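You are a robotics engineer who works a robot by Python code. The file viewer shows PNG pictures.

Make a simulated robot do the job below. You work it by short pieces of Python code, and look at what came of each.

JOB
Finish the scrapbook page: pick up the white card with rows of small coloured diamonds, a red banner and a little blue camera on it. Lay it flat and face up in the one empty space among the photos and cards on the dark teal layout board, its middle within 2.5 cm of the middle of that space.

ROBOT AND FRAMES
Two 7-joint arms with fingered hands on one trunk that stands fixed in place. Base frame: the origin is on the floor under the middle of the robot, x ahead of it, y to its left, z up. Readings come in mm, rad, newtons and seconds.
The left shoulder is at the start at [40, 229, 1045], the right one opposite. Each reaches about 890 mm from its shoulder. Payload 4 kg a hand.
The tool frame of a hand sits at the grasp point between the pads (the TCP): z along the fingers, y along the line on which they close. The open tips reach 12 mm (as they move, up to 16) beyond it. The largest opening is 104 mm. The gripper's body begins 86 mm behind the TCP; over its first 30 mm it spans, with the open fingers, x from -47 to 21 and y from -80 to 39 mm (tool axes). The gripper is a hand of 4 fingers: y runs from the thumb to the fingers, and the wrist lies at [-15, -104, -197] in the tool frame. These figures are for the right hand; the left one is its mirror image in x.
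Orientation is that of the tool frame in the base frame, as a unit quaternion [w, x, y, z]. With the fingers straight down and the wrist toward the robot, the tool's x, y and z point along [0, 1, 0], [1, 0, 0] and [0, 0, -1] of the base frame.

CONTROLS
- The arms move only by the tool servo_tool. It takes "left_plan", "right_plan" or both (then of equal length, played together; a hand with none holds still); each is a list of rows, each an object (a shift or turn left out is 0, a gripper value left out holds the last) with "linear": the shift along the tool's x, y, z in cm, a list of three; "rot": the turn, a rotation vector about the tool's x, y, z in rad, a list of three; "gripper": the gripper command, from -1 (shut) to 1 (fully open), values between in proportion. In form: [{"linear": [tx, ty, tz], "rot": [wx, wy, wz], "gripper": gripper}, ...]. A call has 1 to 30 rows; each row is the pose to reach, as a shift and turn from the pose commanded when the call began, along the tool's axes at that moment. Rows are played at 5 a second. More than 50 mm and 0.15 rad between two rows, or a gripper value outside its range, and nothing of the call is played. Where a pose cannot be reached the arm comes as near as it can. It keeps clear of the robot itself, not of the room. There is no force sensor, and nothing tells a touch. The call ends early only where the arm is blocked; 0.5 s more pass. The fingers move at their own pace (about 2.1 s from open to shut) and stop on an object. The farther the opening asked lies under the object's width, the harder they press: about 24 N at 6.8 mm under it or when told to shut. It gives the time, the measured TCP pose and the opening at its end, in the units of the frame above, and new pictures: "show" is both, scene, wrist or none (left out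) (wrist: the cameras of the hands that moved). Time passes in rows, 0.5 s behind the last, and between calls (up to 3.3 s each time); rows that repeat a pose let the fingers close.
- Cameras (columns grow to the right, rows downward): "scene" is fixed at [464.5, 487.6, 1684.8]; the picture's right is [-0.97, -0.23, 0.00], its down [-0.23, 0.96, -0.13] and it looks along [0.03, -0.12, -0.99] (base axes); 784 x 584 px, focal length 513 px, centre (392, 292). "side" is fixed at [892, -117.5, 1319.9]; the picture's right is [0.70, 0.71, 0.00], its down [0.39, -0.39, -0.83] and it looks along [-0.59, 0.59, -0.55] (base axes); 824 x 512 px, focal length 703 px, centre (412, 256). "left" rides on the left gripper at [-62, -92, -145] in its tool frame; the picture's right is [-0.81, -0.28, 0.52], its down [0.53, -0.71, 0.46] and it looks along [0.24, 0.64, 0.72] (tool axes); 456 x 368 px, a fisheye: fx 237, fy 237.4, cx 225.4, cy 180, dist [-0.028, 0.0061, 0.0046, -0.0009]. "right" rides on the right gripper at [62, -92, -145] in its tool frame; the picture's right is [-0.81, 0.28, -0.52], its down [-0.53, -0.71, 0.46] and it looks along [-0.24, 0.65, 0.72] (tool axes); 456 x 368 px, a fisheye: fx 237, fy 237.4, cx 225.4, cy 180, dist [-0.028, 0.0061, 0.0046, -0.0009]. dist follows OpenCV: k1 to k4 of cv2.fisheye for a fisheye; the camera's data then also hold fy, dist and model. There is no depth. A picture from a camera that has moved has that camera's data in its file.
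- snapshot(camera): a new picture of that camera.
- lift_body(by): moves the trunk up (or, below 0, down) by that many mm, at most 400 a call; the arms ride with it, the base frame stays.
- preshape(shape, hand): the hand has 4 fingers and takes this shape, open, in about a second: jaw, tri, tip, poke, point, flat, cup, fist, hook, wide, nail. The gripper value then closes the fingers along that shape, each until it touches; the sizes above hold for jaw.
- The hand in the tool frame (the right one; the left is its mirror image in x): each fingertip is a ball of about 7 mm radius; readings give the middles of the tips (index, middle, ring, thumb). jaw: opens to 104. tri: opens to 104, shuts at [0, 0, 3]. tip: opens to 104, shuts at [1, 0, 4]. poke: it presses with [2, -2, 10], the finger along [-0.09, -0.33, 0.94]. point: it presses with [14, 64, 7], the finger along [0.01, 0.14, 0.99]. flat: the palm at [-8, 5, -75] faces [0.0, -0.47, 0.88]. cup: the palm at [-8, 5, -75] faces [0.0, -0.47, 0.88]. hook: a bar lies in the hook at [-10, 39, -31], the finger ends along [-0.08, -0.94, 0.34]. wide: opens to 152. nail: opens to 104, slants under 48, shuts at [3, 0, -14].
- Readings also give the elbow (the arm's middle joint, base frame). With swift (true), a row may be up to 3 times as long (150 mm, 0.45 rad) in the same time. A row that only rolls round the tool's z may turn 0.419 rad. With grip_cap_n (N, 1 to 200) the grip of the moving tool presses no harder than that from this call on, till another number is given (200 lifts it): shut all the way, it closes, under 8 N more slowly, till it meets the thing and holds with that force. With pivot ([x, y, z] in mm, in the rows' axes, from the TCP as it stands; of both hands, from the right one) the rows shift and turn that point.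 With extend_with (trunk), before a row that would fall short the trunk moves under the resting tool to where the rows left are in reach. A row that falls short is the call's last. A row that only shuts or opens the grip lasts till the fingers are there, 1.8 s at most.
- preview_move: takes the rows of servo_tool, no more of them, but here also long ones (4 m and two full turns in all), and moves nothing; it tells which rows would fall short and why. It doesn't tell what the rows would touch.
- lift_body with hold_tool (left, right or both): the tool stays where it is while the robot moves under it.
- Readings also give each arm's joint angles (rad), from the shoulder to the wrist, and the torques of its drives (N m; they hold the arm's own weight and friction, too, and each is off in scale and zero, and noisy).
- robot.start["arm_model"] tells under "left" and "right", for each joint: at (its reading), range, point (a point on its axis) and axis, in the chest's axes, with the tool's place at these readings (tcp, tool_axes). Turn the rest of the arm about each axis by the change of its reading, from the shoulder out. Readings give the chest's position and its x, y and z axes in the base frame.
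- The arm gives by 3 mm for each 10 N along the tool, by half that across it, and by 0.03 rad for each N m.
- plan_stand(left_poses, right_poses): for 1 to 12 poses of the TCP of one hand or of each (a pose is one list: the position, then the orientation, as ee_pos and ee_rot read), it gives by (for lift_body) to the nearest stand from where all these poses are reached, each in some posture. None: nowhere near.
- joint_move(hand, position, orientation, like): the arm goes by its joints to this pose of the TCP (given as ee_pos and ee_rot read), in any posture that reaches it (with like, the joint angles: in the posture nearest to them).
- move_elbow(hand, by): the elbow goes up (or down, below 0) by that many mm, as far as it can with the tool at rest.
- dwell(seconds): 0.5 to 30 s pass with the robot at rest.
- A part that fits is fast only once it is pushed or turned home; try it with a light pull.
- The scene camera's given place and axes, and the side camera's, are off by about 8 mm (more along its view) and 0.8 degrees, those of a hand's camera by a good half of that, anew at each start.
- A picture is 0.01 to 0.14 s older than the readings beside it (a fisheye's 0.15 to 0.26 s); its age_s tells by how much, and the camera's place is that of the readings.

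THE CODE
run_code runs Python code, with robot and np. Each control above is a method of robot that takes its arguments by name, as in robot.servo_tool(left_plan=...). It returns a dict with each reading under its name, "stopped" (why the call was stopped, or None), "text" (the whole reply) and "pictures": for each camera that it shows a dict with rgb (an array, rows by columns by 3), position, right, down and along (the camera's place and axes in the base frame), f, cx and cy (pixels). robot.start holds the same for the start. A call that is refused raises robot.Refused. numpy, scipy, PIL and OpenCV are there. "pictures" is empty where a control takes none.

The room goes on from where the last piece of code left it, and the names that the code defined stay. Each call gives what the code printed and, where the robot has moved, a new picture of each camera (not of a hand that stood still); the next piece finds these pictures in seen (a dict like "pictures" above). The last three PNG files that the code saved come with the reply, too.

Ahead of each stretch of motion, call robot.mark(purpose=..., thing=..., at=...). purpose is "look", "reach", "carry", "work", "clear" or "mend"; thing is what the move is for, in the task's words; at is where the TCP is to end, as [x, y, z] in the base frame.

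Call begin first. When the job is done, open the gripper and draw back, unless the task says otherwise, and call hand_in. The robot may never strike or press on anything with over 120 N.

Request:
begin()

```text
The code runs in /workdir/runs/start0.
time: 0.0
left_ee_pos: [371.8, 503.9, 922.2]
left_ee_rot: [-0.001, 0.705, 0.709, 0.0]
left_width: 103.7
left_shape: jaw
left_fingertips: [[-5.6, 58.3, 2.5], [11.8, 58.8, 4.0], [28.2, 60.0, -0.1], [-0.1, -58.3, 1.2]]
left_joint angles: [-0.168, 1.054, 0.883, 2.154, 1.274, -1.749, 0.164]
left_joint torques: [4.98, 15.5, 7.75, 0.77, -0.12, 0.44, 0.15]
left_elbow: [35.2, 541.4, 893.0]
right_ee_pos: [498.4, 51.5, 948.1]
right_ee_rot: [0.0, 0.707, 0.707, 0.0]
right_width: 103.8
right_shape: jaw
right_fingertips: [[6.5, 58.6, 3.4], [-10.8, 59.5, 4.1], [-28.1, 58.9, 0.3], [0.3, -58.7, 2.9]]
right_joint angles: [1.868, 0.237, -1.566, 1.866, -1.93, 1.597, -1.52]
right_joint torques: [17.25, 0.75, 8.83, -1.45, -0.5, 0.09, 0.18]
right_elbow: [365.8, -281.2, 1147.0]
trunk travel left (down, up): [-250.0, 257.0]
chest position: [13.8, -0.6, 1043.8]
chest axes: [[0.9999, 0.0004, -0.0134], [-0.0004, 1.0, 0.0], [0.0134, 0.0001, 0.9999]]
at 0 s; pictures: scene, right, left, side
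```

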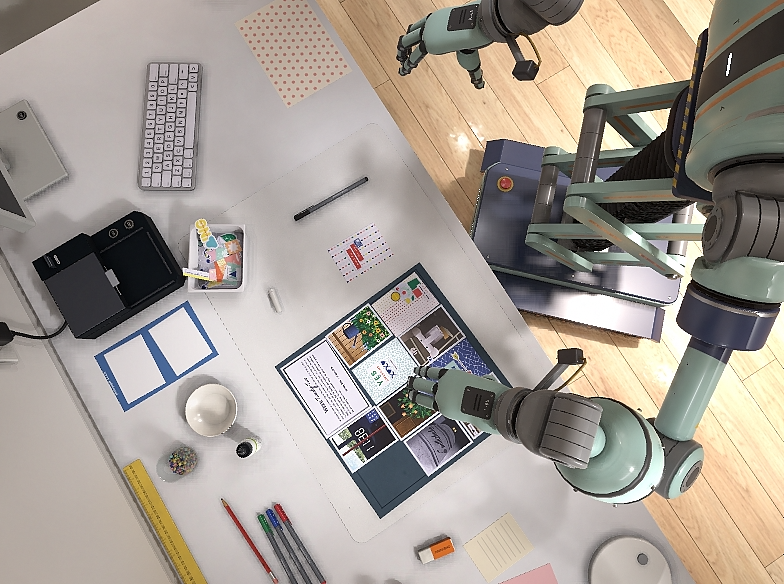

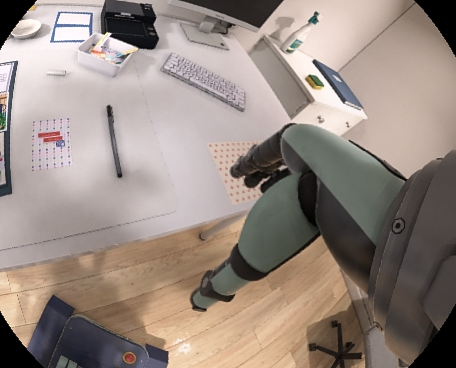

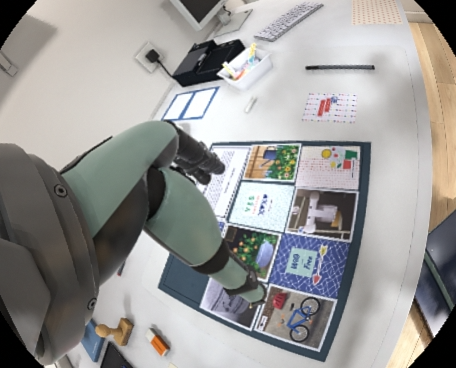

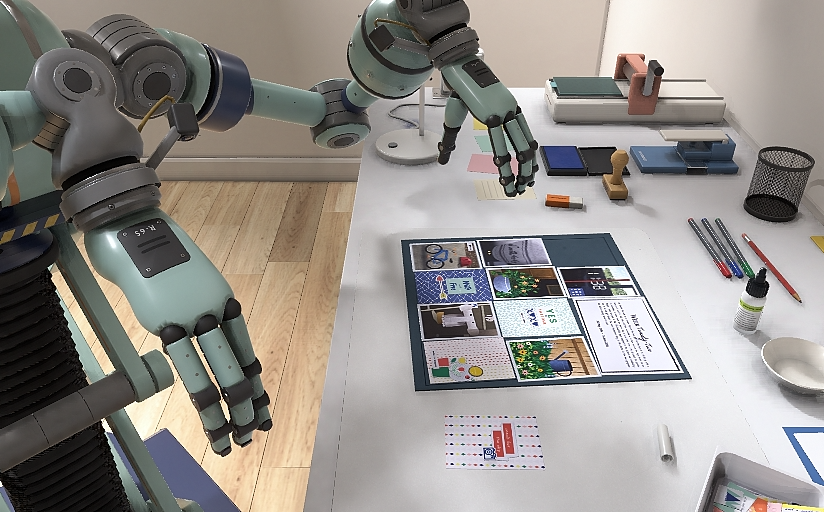

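```python
import numpy as np, cv2
from PIL import Image
st=robot.start
print(st.keys())
print(st['text'])
for k,p in st['pictures'].items():
    print(k,{a:(b if a!='rgb' else b.shape) for a,b in p.items()})
def crop(p,box,s,name):
    im=Image.fromarray(p['rgb']).crop(box); im=im.resize((im.width*s,im.height*s),Image.BICUBIC); im.save(name)
P=st['pictures']
crop(P['scene'],(260,150,560,550),3,'a.png')
crop(P['side'],(290,200,720,512),3,'b.png')
crop(P['left'],(150,40,456,368),4,'c.png')
print(st['arm_model'])
```

```text
dict_keys(['stopped', 'text', 'time', 'left_ee_pos', 'left_ee_rot', 'left_width', 'left_shape', 'left_fingertips', 'left_joint angles', 'left_joint torques', 'left_elbow', 'right_ee_pos', 'right_ee_rot', 'right_width', 'right_shape', 'right_fingertips', 'right_joint angles', 'right_joint torques', 'right_elbow', 'trunk travel left (down, up)', 'chest position', 'chest axes', 'pictures', 'arm_model'])
time: 0.0
left_ee_pos: [371.8, 503.9, 922.2]
left_ee_rot: [-0.001, 0.705, 0.709, 0.0]
left_width: 103.7
left_shape: jaw
left_fingertips: [[-5.6, 58.3, 2.5], [11.8, 58.8, 4.0], [28.2, 60.0, -0.1], [-0.1, -58.3, 1.2]]
left_joint angles: [-0.168, 1.054, 0.883, 2.154, 1.274, -1.749, 0.164]
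left_joint torques: [4.98, 15.5, 7.75, 0.77, -0.12, 0.44, 0.15]
left_elbow: [35.2, 541.4, 893.0]
right_ee_pos: [498.4, 51.5, 948.1]
right_ee_rot: [0.0, 0.707, 0.707, 0.0]
right_width: 103.8
right_shape: jaw
right_fingertips: [[6.5, 58.6, 3.4], [-10.8, 59.5, 4.1], [-28.1, 58.9, 0.3], [0.3, -58.7, 2.9]]
right_joint angles: [1.868, 0.237, -1.566, 1.866, -1.93, 1.597, -1.52]
right_joint torques: [17.25, 0.75, 8.83, -1.45, -0.5, 0.09, 0.18]
right_elbow: [365.8, -281.2, 1147.0]
trunk travel left (down, up): [-250.0, 257.0]
chest position: [13.8, -0.6, 1043.8]
chest axes: [[0.9999, 0.0004, -0.0134], [-0.0004, 1.0, 0.0], [0.0134, 0.0001, 0.9999]]
scene {'position': array([ 464.5,  487.6, 1684.8]), 'right': array([-0.972, -0.235,  0.   ]), 'down': array([-0.2331,  0.9642, -0.1266]), 'along': array([ 0.0298, -0.1231, -0.9919]), 'f': 513.2, 'cx': 392.0, 'cy': 292.0, 'age_s': 0.085, 'rgb': (584, 784, 3)}
right {'position': array([ 405. ,  114.7, 1093. ]), 'right': array([ 0.2753, -0.8096,  0.5184]), 'down': array([-0.7126, -0.5339, -0.4553]), 'along': array([ 0.6454, -0.244 , -0.7238]), 'f': 237.0, 'cx': 225.4, 'cy': 180.0, 'fy': 237.4, 'dist': array([-0.028 ,  0.0061,  0.0046, -0.0009]), 'model': 'fisheye', 'age_s': 0.238, 'rgb': (368, 456, 3)}
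left {'position': array([ 280.5,  440.2, 1065.1]), 'right': array([-0.274 , -0.8106, -0.5176]), 'down': array([-0.7161,  0.5312, -0.4529]), 'along': array([ 0.6421,  0.2465, -0.726 ]), 'f': 237.0, 'cx': 225.4, 'cy': 180.0, 'fy': 237.4, 'dist': array([-0.028 ,  0.0061,  0.0046, -0.0009]), 'model': 'fisheye', 'age_s': 0.218, 'rgb': (368, 456, 3)}
side {'position': array([ 892. , -117.5, 1319.9]), 'right': array([0.7026, 0.7115, 0.    ]), 'down': array([ 0.3931, -0.3882, -0.8336]), 'along': array([-0.5931,  0.5857, -0.5524]), 'f': 703.4, 'cx': 412.0, 'cy': 256.0, 'age_s': 0.096, 'rgb': (512, 824, 3)}
{'left': {'at': [-0.16738, 1.05453, 0.88331, 2.15443, 1.27409, -1.74899, 0.16476], 'range': [[-1.15192, 2.96706], [-0.40143, 2.56563], [-2.56563, 2.56563], [0.03491, 2.51327], [-2.86234, 2.86234], [-2.00713, 2.00713], [-3.00197, 3.00197]], 'point': [[26.0, 157.9, 0.7], [26.0, 228.9, 0.7], [18.2, 318.7, -49.7], [22.1, 540.1, -150.1], [98.2, 552.3, -78.1], [237.8, 517.8, 81.0], [272.0, 517.9, 38.0]], 'axis': [[0.0, -1.0, 0.0], [0.9882, 0.0, -0.1533], [0.0757, -0.8697, 0.4878], [0.6791, -0.3133, -0.6639], [-0.651, 0.1609, -0.7418], [-0.1259, -0.9866, -0.1036], [-0.6213, -0.003, 0.7836]], 'slides': [False, False, False, False, False, False, False], 'tcp': [347.1, 503.4, -113.6], 'tool_axes': [[-0.0027, 1.0, 0.0017], [0.9997, 0.0027, 0.0247], [0.0247, 0.0017, -0.9997]]}, 'right': {'at': [1.8682, 0.23702, -1.56504, 1.86541, -1.93068, 1.59645, -1.51966], 'range': [[-1.15192, 2.96706], [-0.40143, 2.56563], [-2.56563, 2.56563], [0.03491, 2.51327], [-2.86234, 2.86234], [-2.00713, 2.00713], [-3.00197, 3.00197]], 'point': [[26.0, -158.0, 0.7], [26.0, -228.9, 0.7], [121.7, -253.2, 31.4], [351.6, -280.3, 105.5], [374.8, -177.8, 113.6], [362.7, 36.4, 110.9], [397.0, 36.4, 67.9]], 'axis': [[0.0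, -1.0, 0.0], [0.3058, 0.0, -0.9521], [0.9255, -0.2349, 0.2972], [-0.3071, -0.0056, 0.9517], [-0.0564, 0.9983, -0.0123], [-0.781, -0.0518, -0.6224], [0.6233, -0.0001, -0.782]], 'slides': [False, False, False, False, False, False, False], 'tcp': [472.4, 51.3, -83.4], 'tool_axes': [[-0.0005, 1.0, -0.0005], [0.9996, 0.0005, 0.0271], [0.0271, -0.0005, -0.9996]]}}
at 0 s; pictures: a.png, b.png, c.png
```

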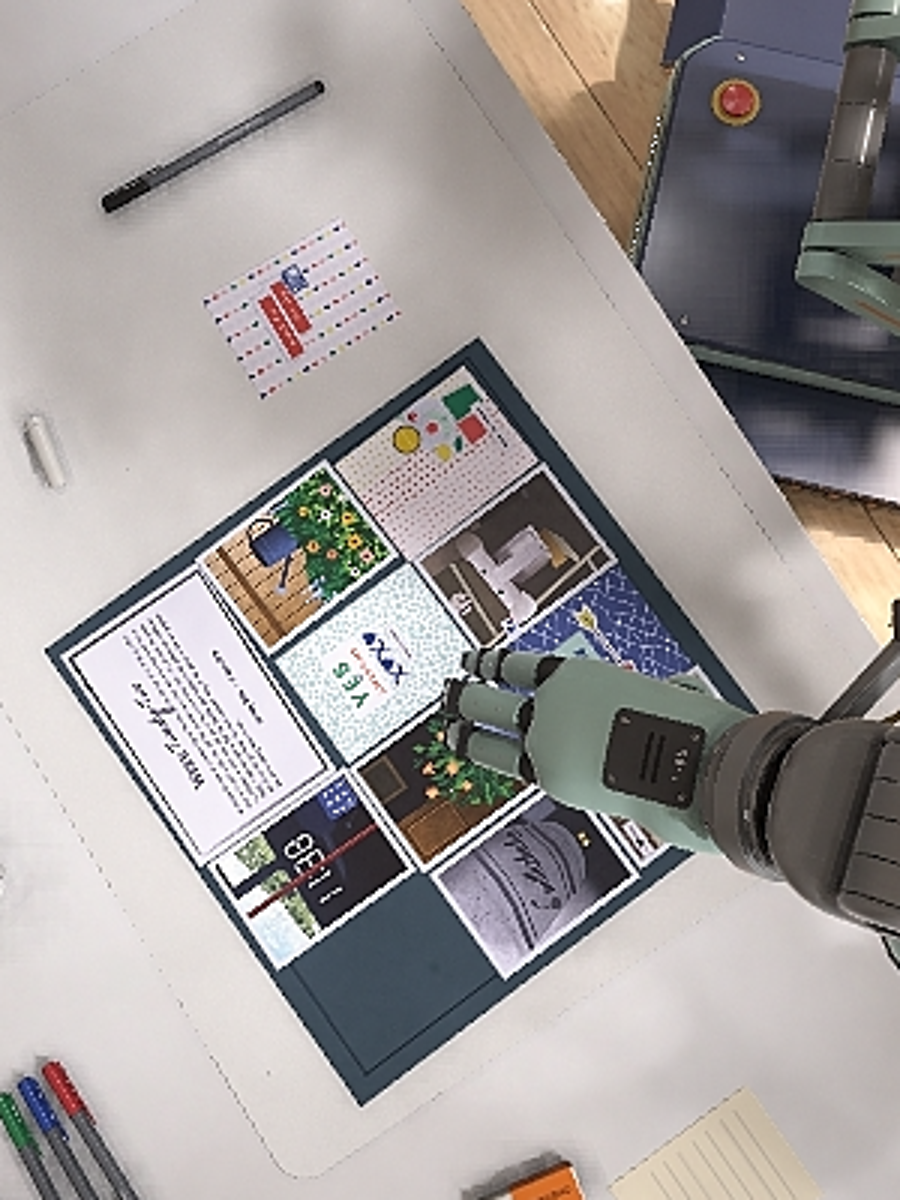

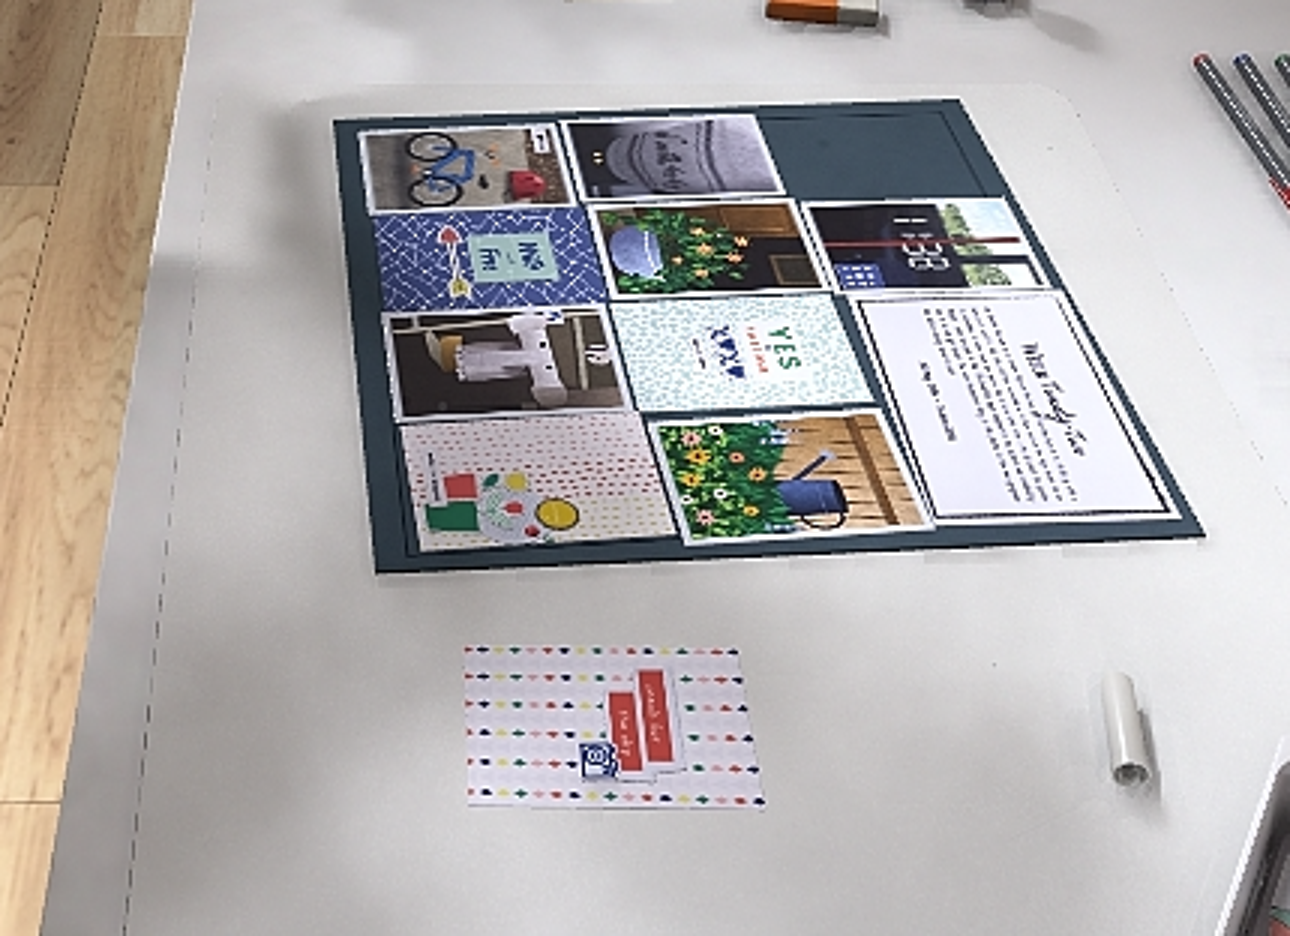

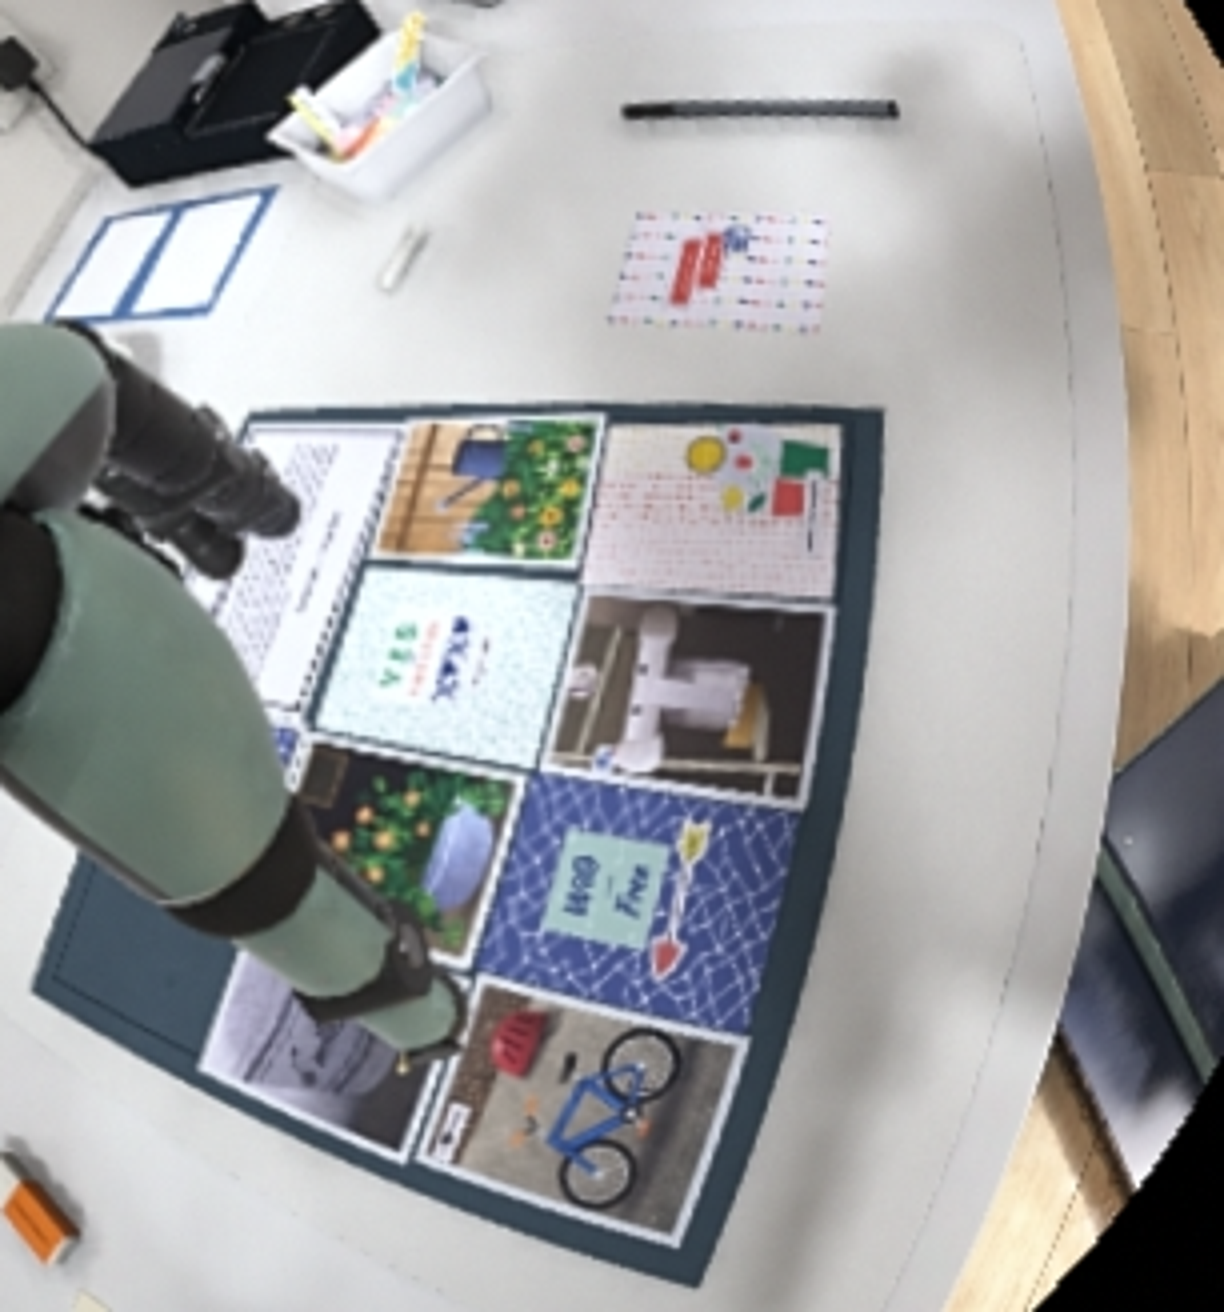

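```python
from scipy.spatial.transform import Rotation as Rot
from scipy.optimize import least_squares
def Rm(p):
    R=np.stack([p['right'],p['down'],p['along']],1)
    u,s,vt=np.linalg.svd(R); return u@vt
def ray(p,uv):
    u,v=uv
    if p.get('model')=='fisheye':
        K=np.array([[p['f'],0,p['cx']],[0,p['fy'],p['cy']],[0,0,1]])
        x=cv2.fisheye.undistortPoints(np.array([[[u,v]]],float),K,np.array(p['dist']))[0,0]
        d=np.array([x[0],x[1],1])
    else: d=np.array([(u-p['cx'])/p['f'],(v-p['cy'])/p['f'],1])
    d=Rm(p)@d; return d/np.linalg.norm(d)
def proj(p,X):
    X=np.atleast_2d(X); c=(X-p['position'])@Rm(p)
    if p.get('model')=='fisheye':
        r=np.hypot(c[:,0],c[:,1]); th=np.arctan2(r,c[:,2]); k=p['dist']
        td=th*(1+k[0]*th**2+k[1]*th**4+k[2]*th**6+k[3]*th**8)
        return np.stack([p['f']*td*c[:,0]/r+p['cx'],p['fy']*td*c[:,1]/r+p['cy']],1)
    return np.stack([p['f']*c[:,0]/c[:,2]+p['cx'],p['f']*c[:,1]/c[:,2]+p['cy']],1)
def onz(p,uv,z):
    d=ray(p,uv); return p['position']+d*(z-p['position'][2])/d[2]
def tri(obs):
    A=np.zeros((3,3));b=np.zeros(3)
    for p,uv in obs:
        d=ray(p,uv);M=np.eye(3)-np.outer(d,d);A+=M;b+=M@p['position']
    X=np.linalg.solve(A,b); return X,[np.round(proj(p,X)[0]-uv,1) for p,uv in obs]
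def A_(x,y): return (260+x/3-.5,150+y/3-.5)
def B_(x,y): return (290+x/3-.5,200+y/3-.5)
def C_(x,y): return (150+x/4-.5,40+y/4-.5)
pts={'bNR':dict(scene=A_(479,337),side=B_(376,573),left=C_(884,408)),
'bFR':dict(scene=A_(45,652),side=B_(1206,537),left=C_(250,411)),
'bFL':dict(scene=A_(361,1107),side=B_(959,99),left=C_(33,991)),
'bNL':dict(side=B_(333,120),left=C_(698,1288)),
'cNR':dict(scene=A_(341,217),side=B_(468,806),left=C_(830,213)),
'cFR':dict(scene=A_(202,299),side=B_(766,810),left=C_(637,210)),
'cFL':dict(scene=A_(262,401),side=B_(738,648),left=C_(606,326)),
'cNL':dict(scene=A_(402,317),side=B_(464,645),left=C_(822,334))}
for k,o in pts.items():
    X,r=tri([(P[c],uv) for c,uv in o.items()]); print(k,X.round(1),r)
crop(P['right'],(0,0,260,280),5,'a.png')
```

```text
bNR [464.4 302.4 738.5] [array([-3.9, -1.2]), array([-4.3, -2.9]), array([-0.2,  2.6])]
bFR [679.9 552.  736.9] [array([-5.2, -2.7]), array([-5.4, -3. ]), array([-0.2,  2.7])]
bFL [430.1 767.1 735.4] [array([-6.1, -1.3]), array([-4.8, -0.3]), array([-1. ,  2.4])]
bNL [220.7 516.4 738.7] [array([-1.8,  0.1]), array([-2. , -0.6])]
cNR [566.4 246.7 738.1] [array([-3.6, -1.7]), array([-4.1, -3.8]), array([0.1, 2.4])]
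cFR [639.3 317.9 738.5] [array([-4. , -2.1]), array([-4.7, -4. ]), array([0.1, 2.4])]
cFL [586.4 372.3 736.4] [array([-3.7, -1.6]), array([-4.5, -2.8]), array([-0.2,  2.2])]
cNL [513.4 299.7 737.2] [array([-3.3, -1.8]), array([-4.7, -2.9]), array([-1. ,  2.5])]
at 0 s; pictures: a.png
```

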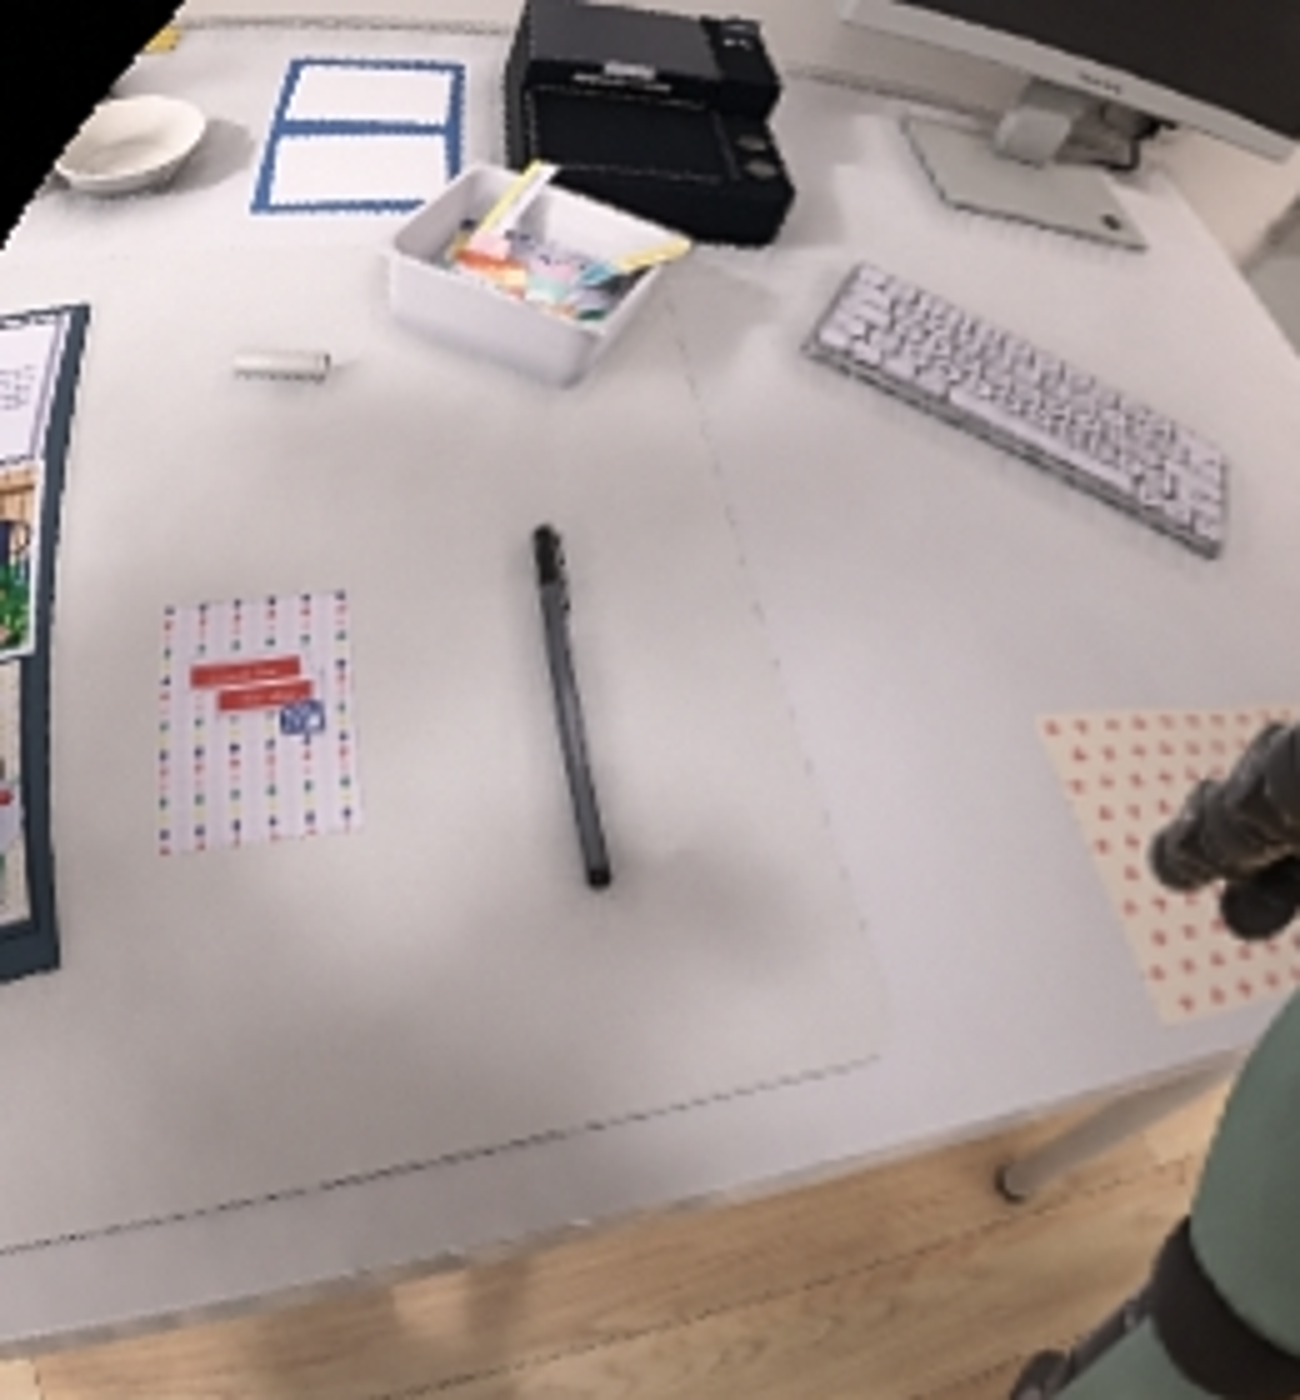

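```python
def rect(p,z,x0=150,x1=850,y0=-50,y1=850,s=1.0):
    # image: columns = -y , rows = -x (robot's view)
    xs=np.arange(x1,x0,-1/s); ys=np.arange(y1,y0,-1/s)
    X,Y=np.meshgrid(xs,ys,indexing='ij')
    W=np.stack([X.ravel(),Y.ravel(),np.full(X.size,z)],1)
    uv=proj(p,W).astype(np.float32)
    c=(W-p['position'])@Rm(p); uv[c[:,2]<0.2*np.linalg.norm(c,axis=1)]=-100
    return cv2.remap(p['rgb'],uv[:,0].reshape(X.shape),uv[:,1].reshape(X.shape),cv2.INTER_CUBIC)
Rs={k:rect(p,738) for k,p in P.items()}
Image.fromarray(np.vstack([np.hstack([Rs['scene'],Rs['side']]),np.hstack([Rs['left'],Rs['right']])])).save('a.png')
crop(P['side'],(20,30,330,480),3,'b.png')
crop(P['side'],(330,0,580,220),5,'c.png')
```

```text
at 0 s; pictures: a.png, b.png, c.png
```

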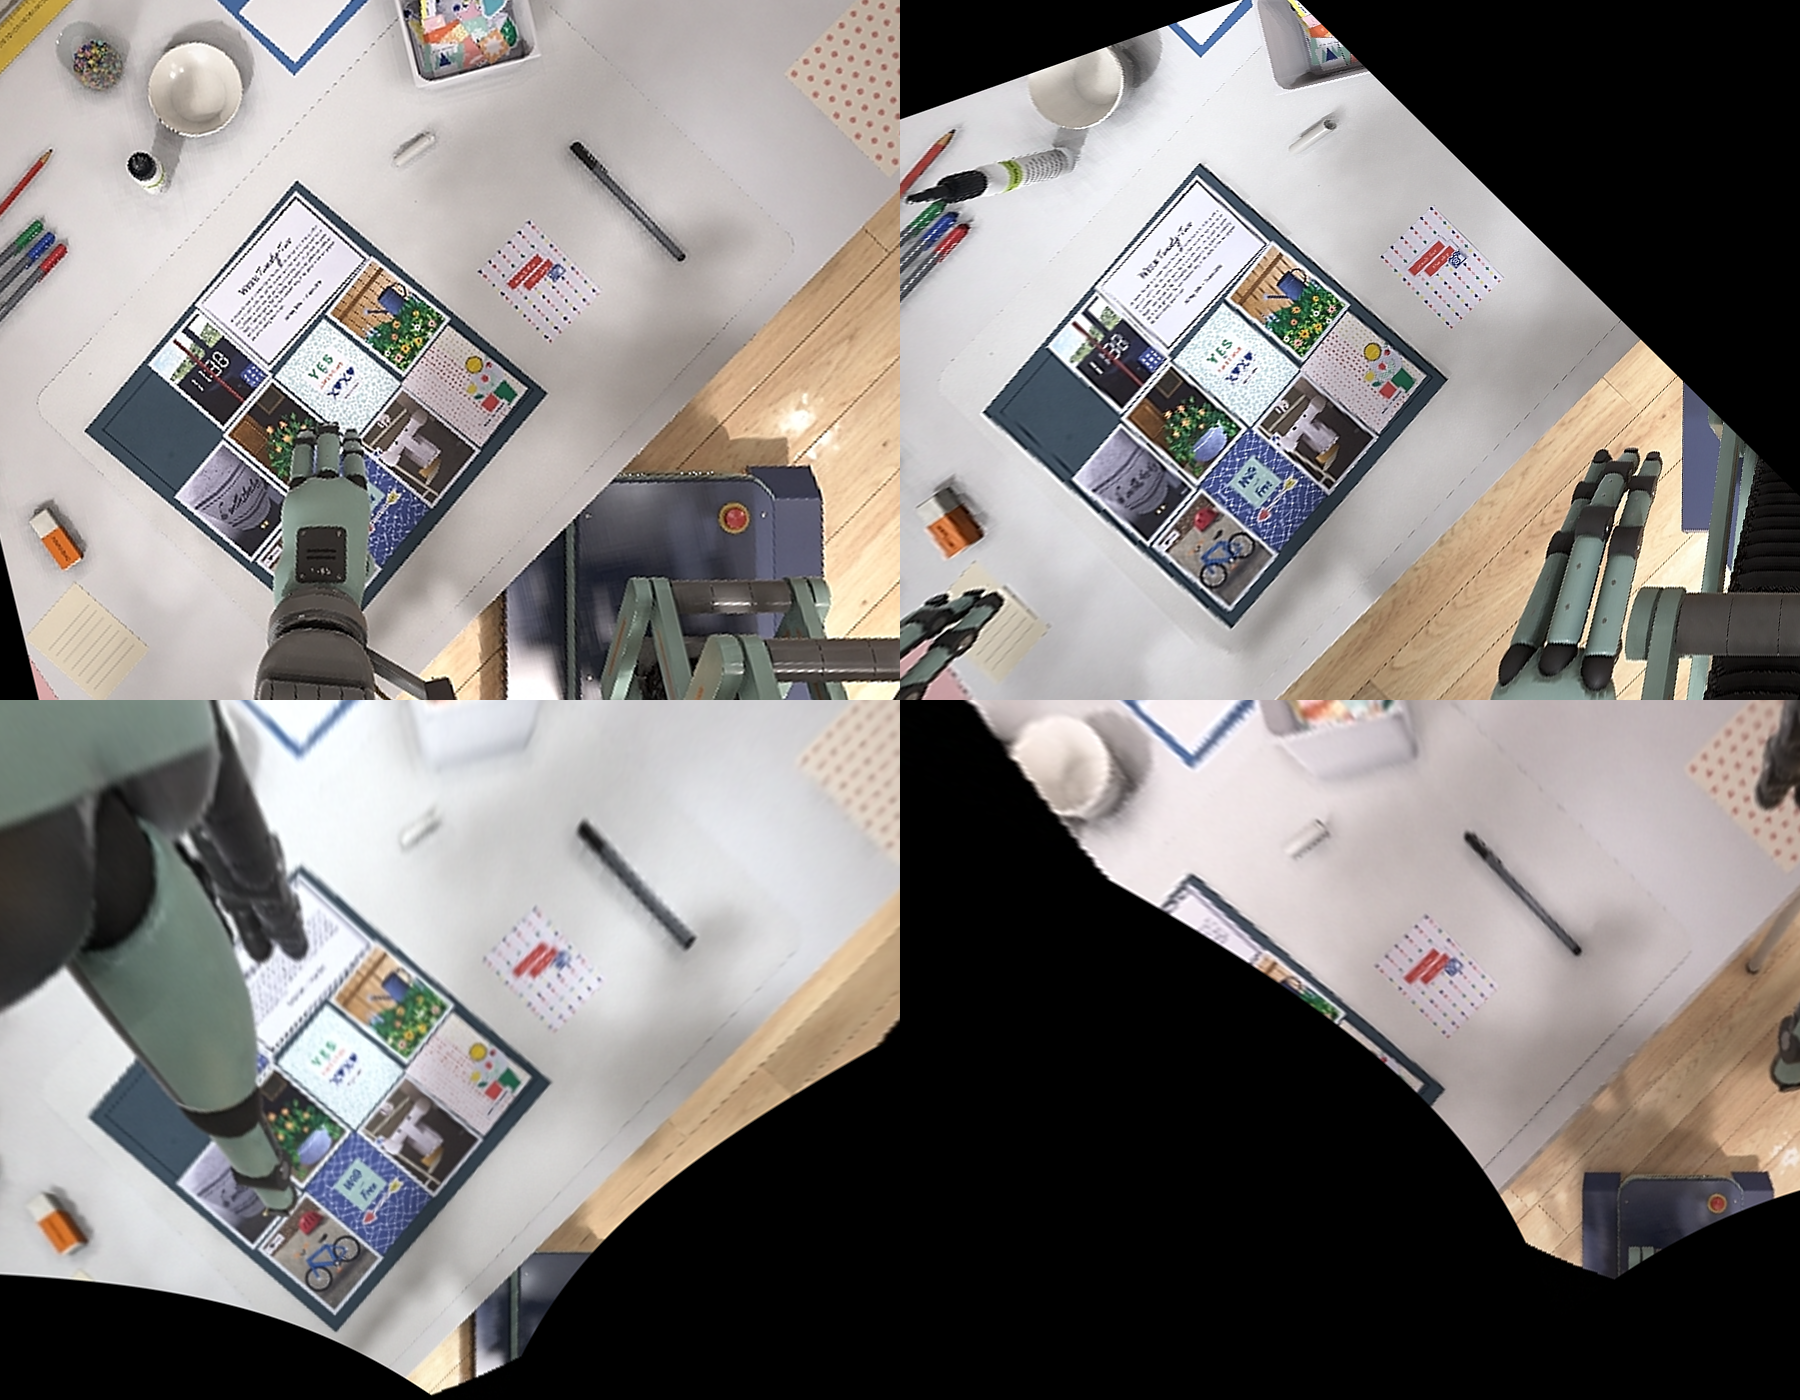

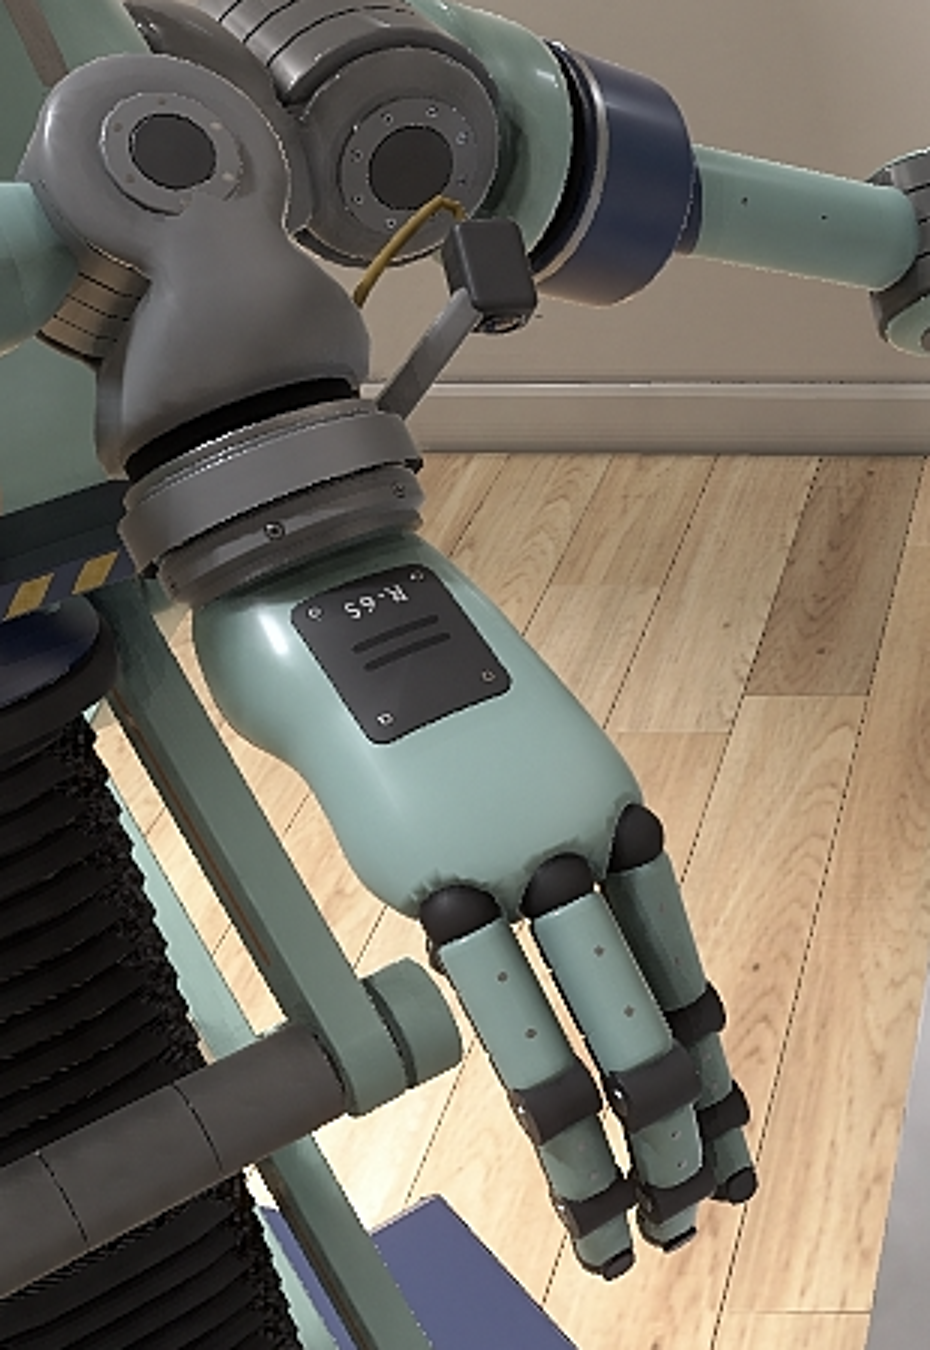

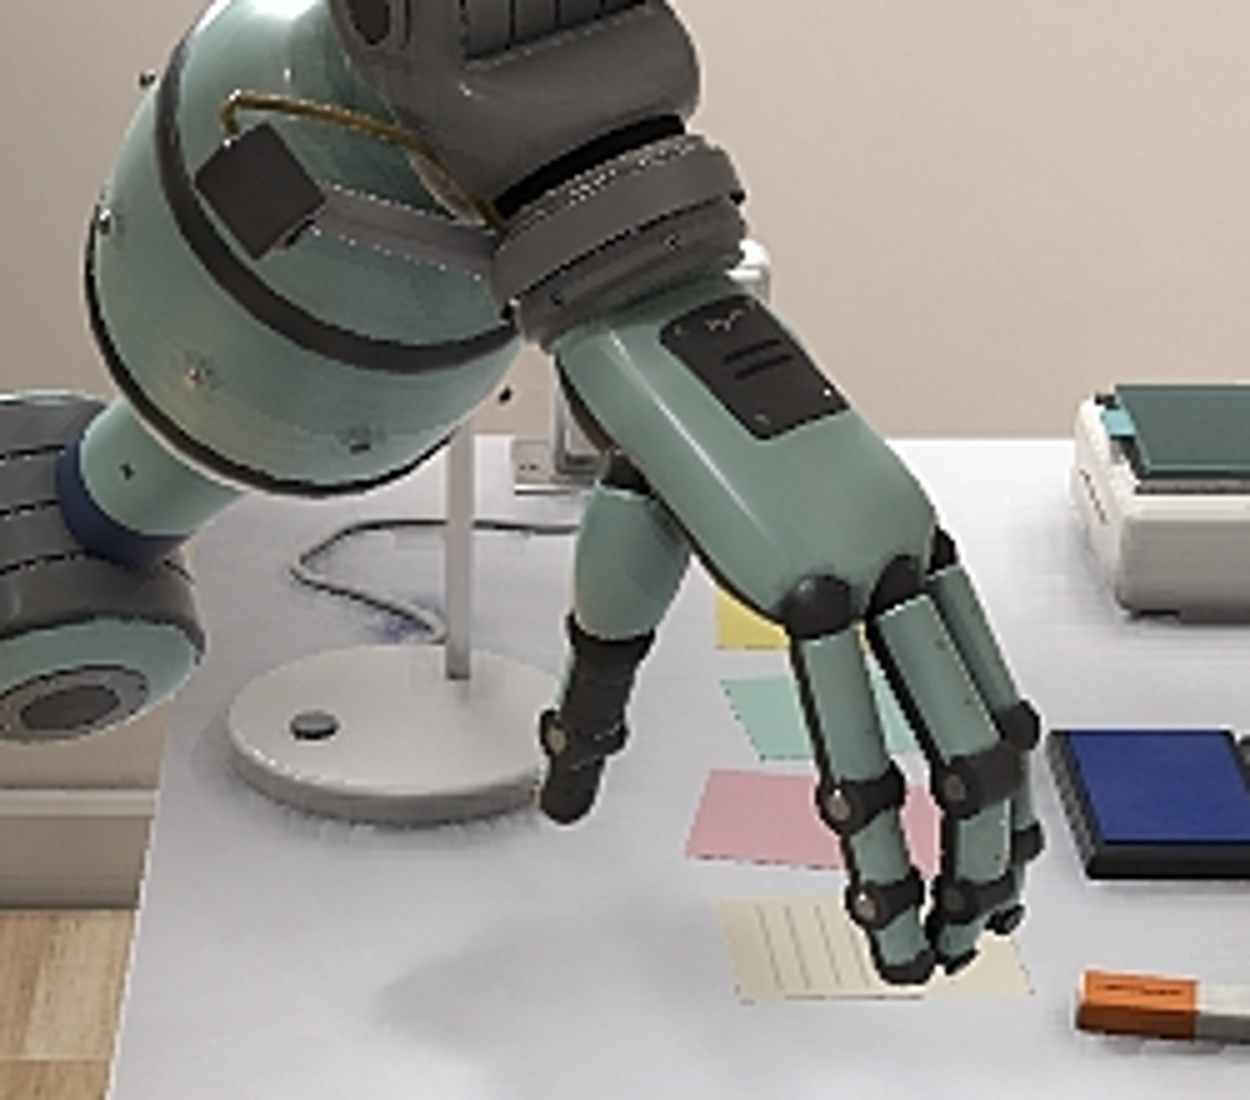

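```python
def q2R(q): return Rot.from_quat([q[1],q[2],q[3],q[0]]).as_matrix()
def R2q(R):
    q=Rot.from_matrix(R).as_quat(); return [float(q[3]),float(q[0]),float(q[1]),float(q[2])]
def pose(r,h): return np.array(r[h+'_ee_pos'],float),q2R(r[h+'_ee_rot'])
def tips(r,h):
    p,R=pose(r,h); return p+np.array(r[h+'_fingertips'])@R.T
def tipview(p,T,s=8,w=30,size=None):
    uv=proj(p,T); c=uv.mean(0); 
    x0=int(uv[:,0].min()-w); y0=int(uv[:,1].min()-w); x1=int(uv[:,0].max()+w); y1=int(uv[:,1].max()+w)
    im=np.array(Image.fromarray(p['rgb']).crop((x0,y0,x1,y1)).resize(((x1-x0)*s,(y1-y0)*s),Image.BICUBIC))
    im=(255*(im/255.)**0.7).astype(np.uint8)
    for X,u in zip(T,uv):
        r=7*p['f']/np.linalg.norm(X-p['position'])
        cv2.circle(im,(int((u[0]+.5-x0)*s),int((u[1]+.5-y0)*s)),int(r*s),(255,0,0),1)
    return im,(x0,y0)
def mosaic(ims,name,W=1800):
    x=y=h=0; can=np.zeros((3000,W,3),np.uint8); offs=[]
    for im in ims:
        if x+im.shape[1]>W: x=0;y+=h;h=0
        can[y:y+im.shape[0],x:x+im.shape[1]]=im[:,:W]; offs.append((x,y)); x+=im.shape[1]; h=max(h,im.shape[0])
    Image.fromarray(can[:y+h]).save(name); return offs
o=[tipview(P['left'],tips(st,'left'),6,20),tipview(P['right'],tips(st,'right'),6,20)]
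print(mosaic([a for a,b in o],'a.png'),[b for a,b in o])
o=[tipview(P['side'],tips(st,'left'),8,20),tipview(P['side'],tips(st,'right'),8,20),tipview(P['scene'],tips(st,'left'),8,15),tipview(P['scene'],tips(st,'right'),8,15)]
print(mosaic([a for a,b in o],'b.png'),[b for a,b in o])
```

```text
[(0, 0), (636, 0)] [(161, 148), (181, 148)]
[(0, 0), (0, 576), (0, 1656), (904, 1656)] [(418, 132), (150, 320), (391, 355), (384, 33)]
at 0 s; pictures: a.png
```

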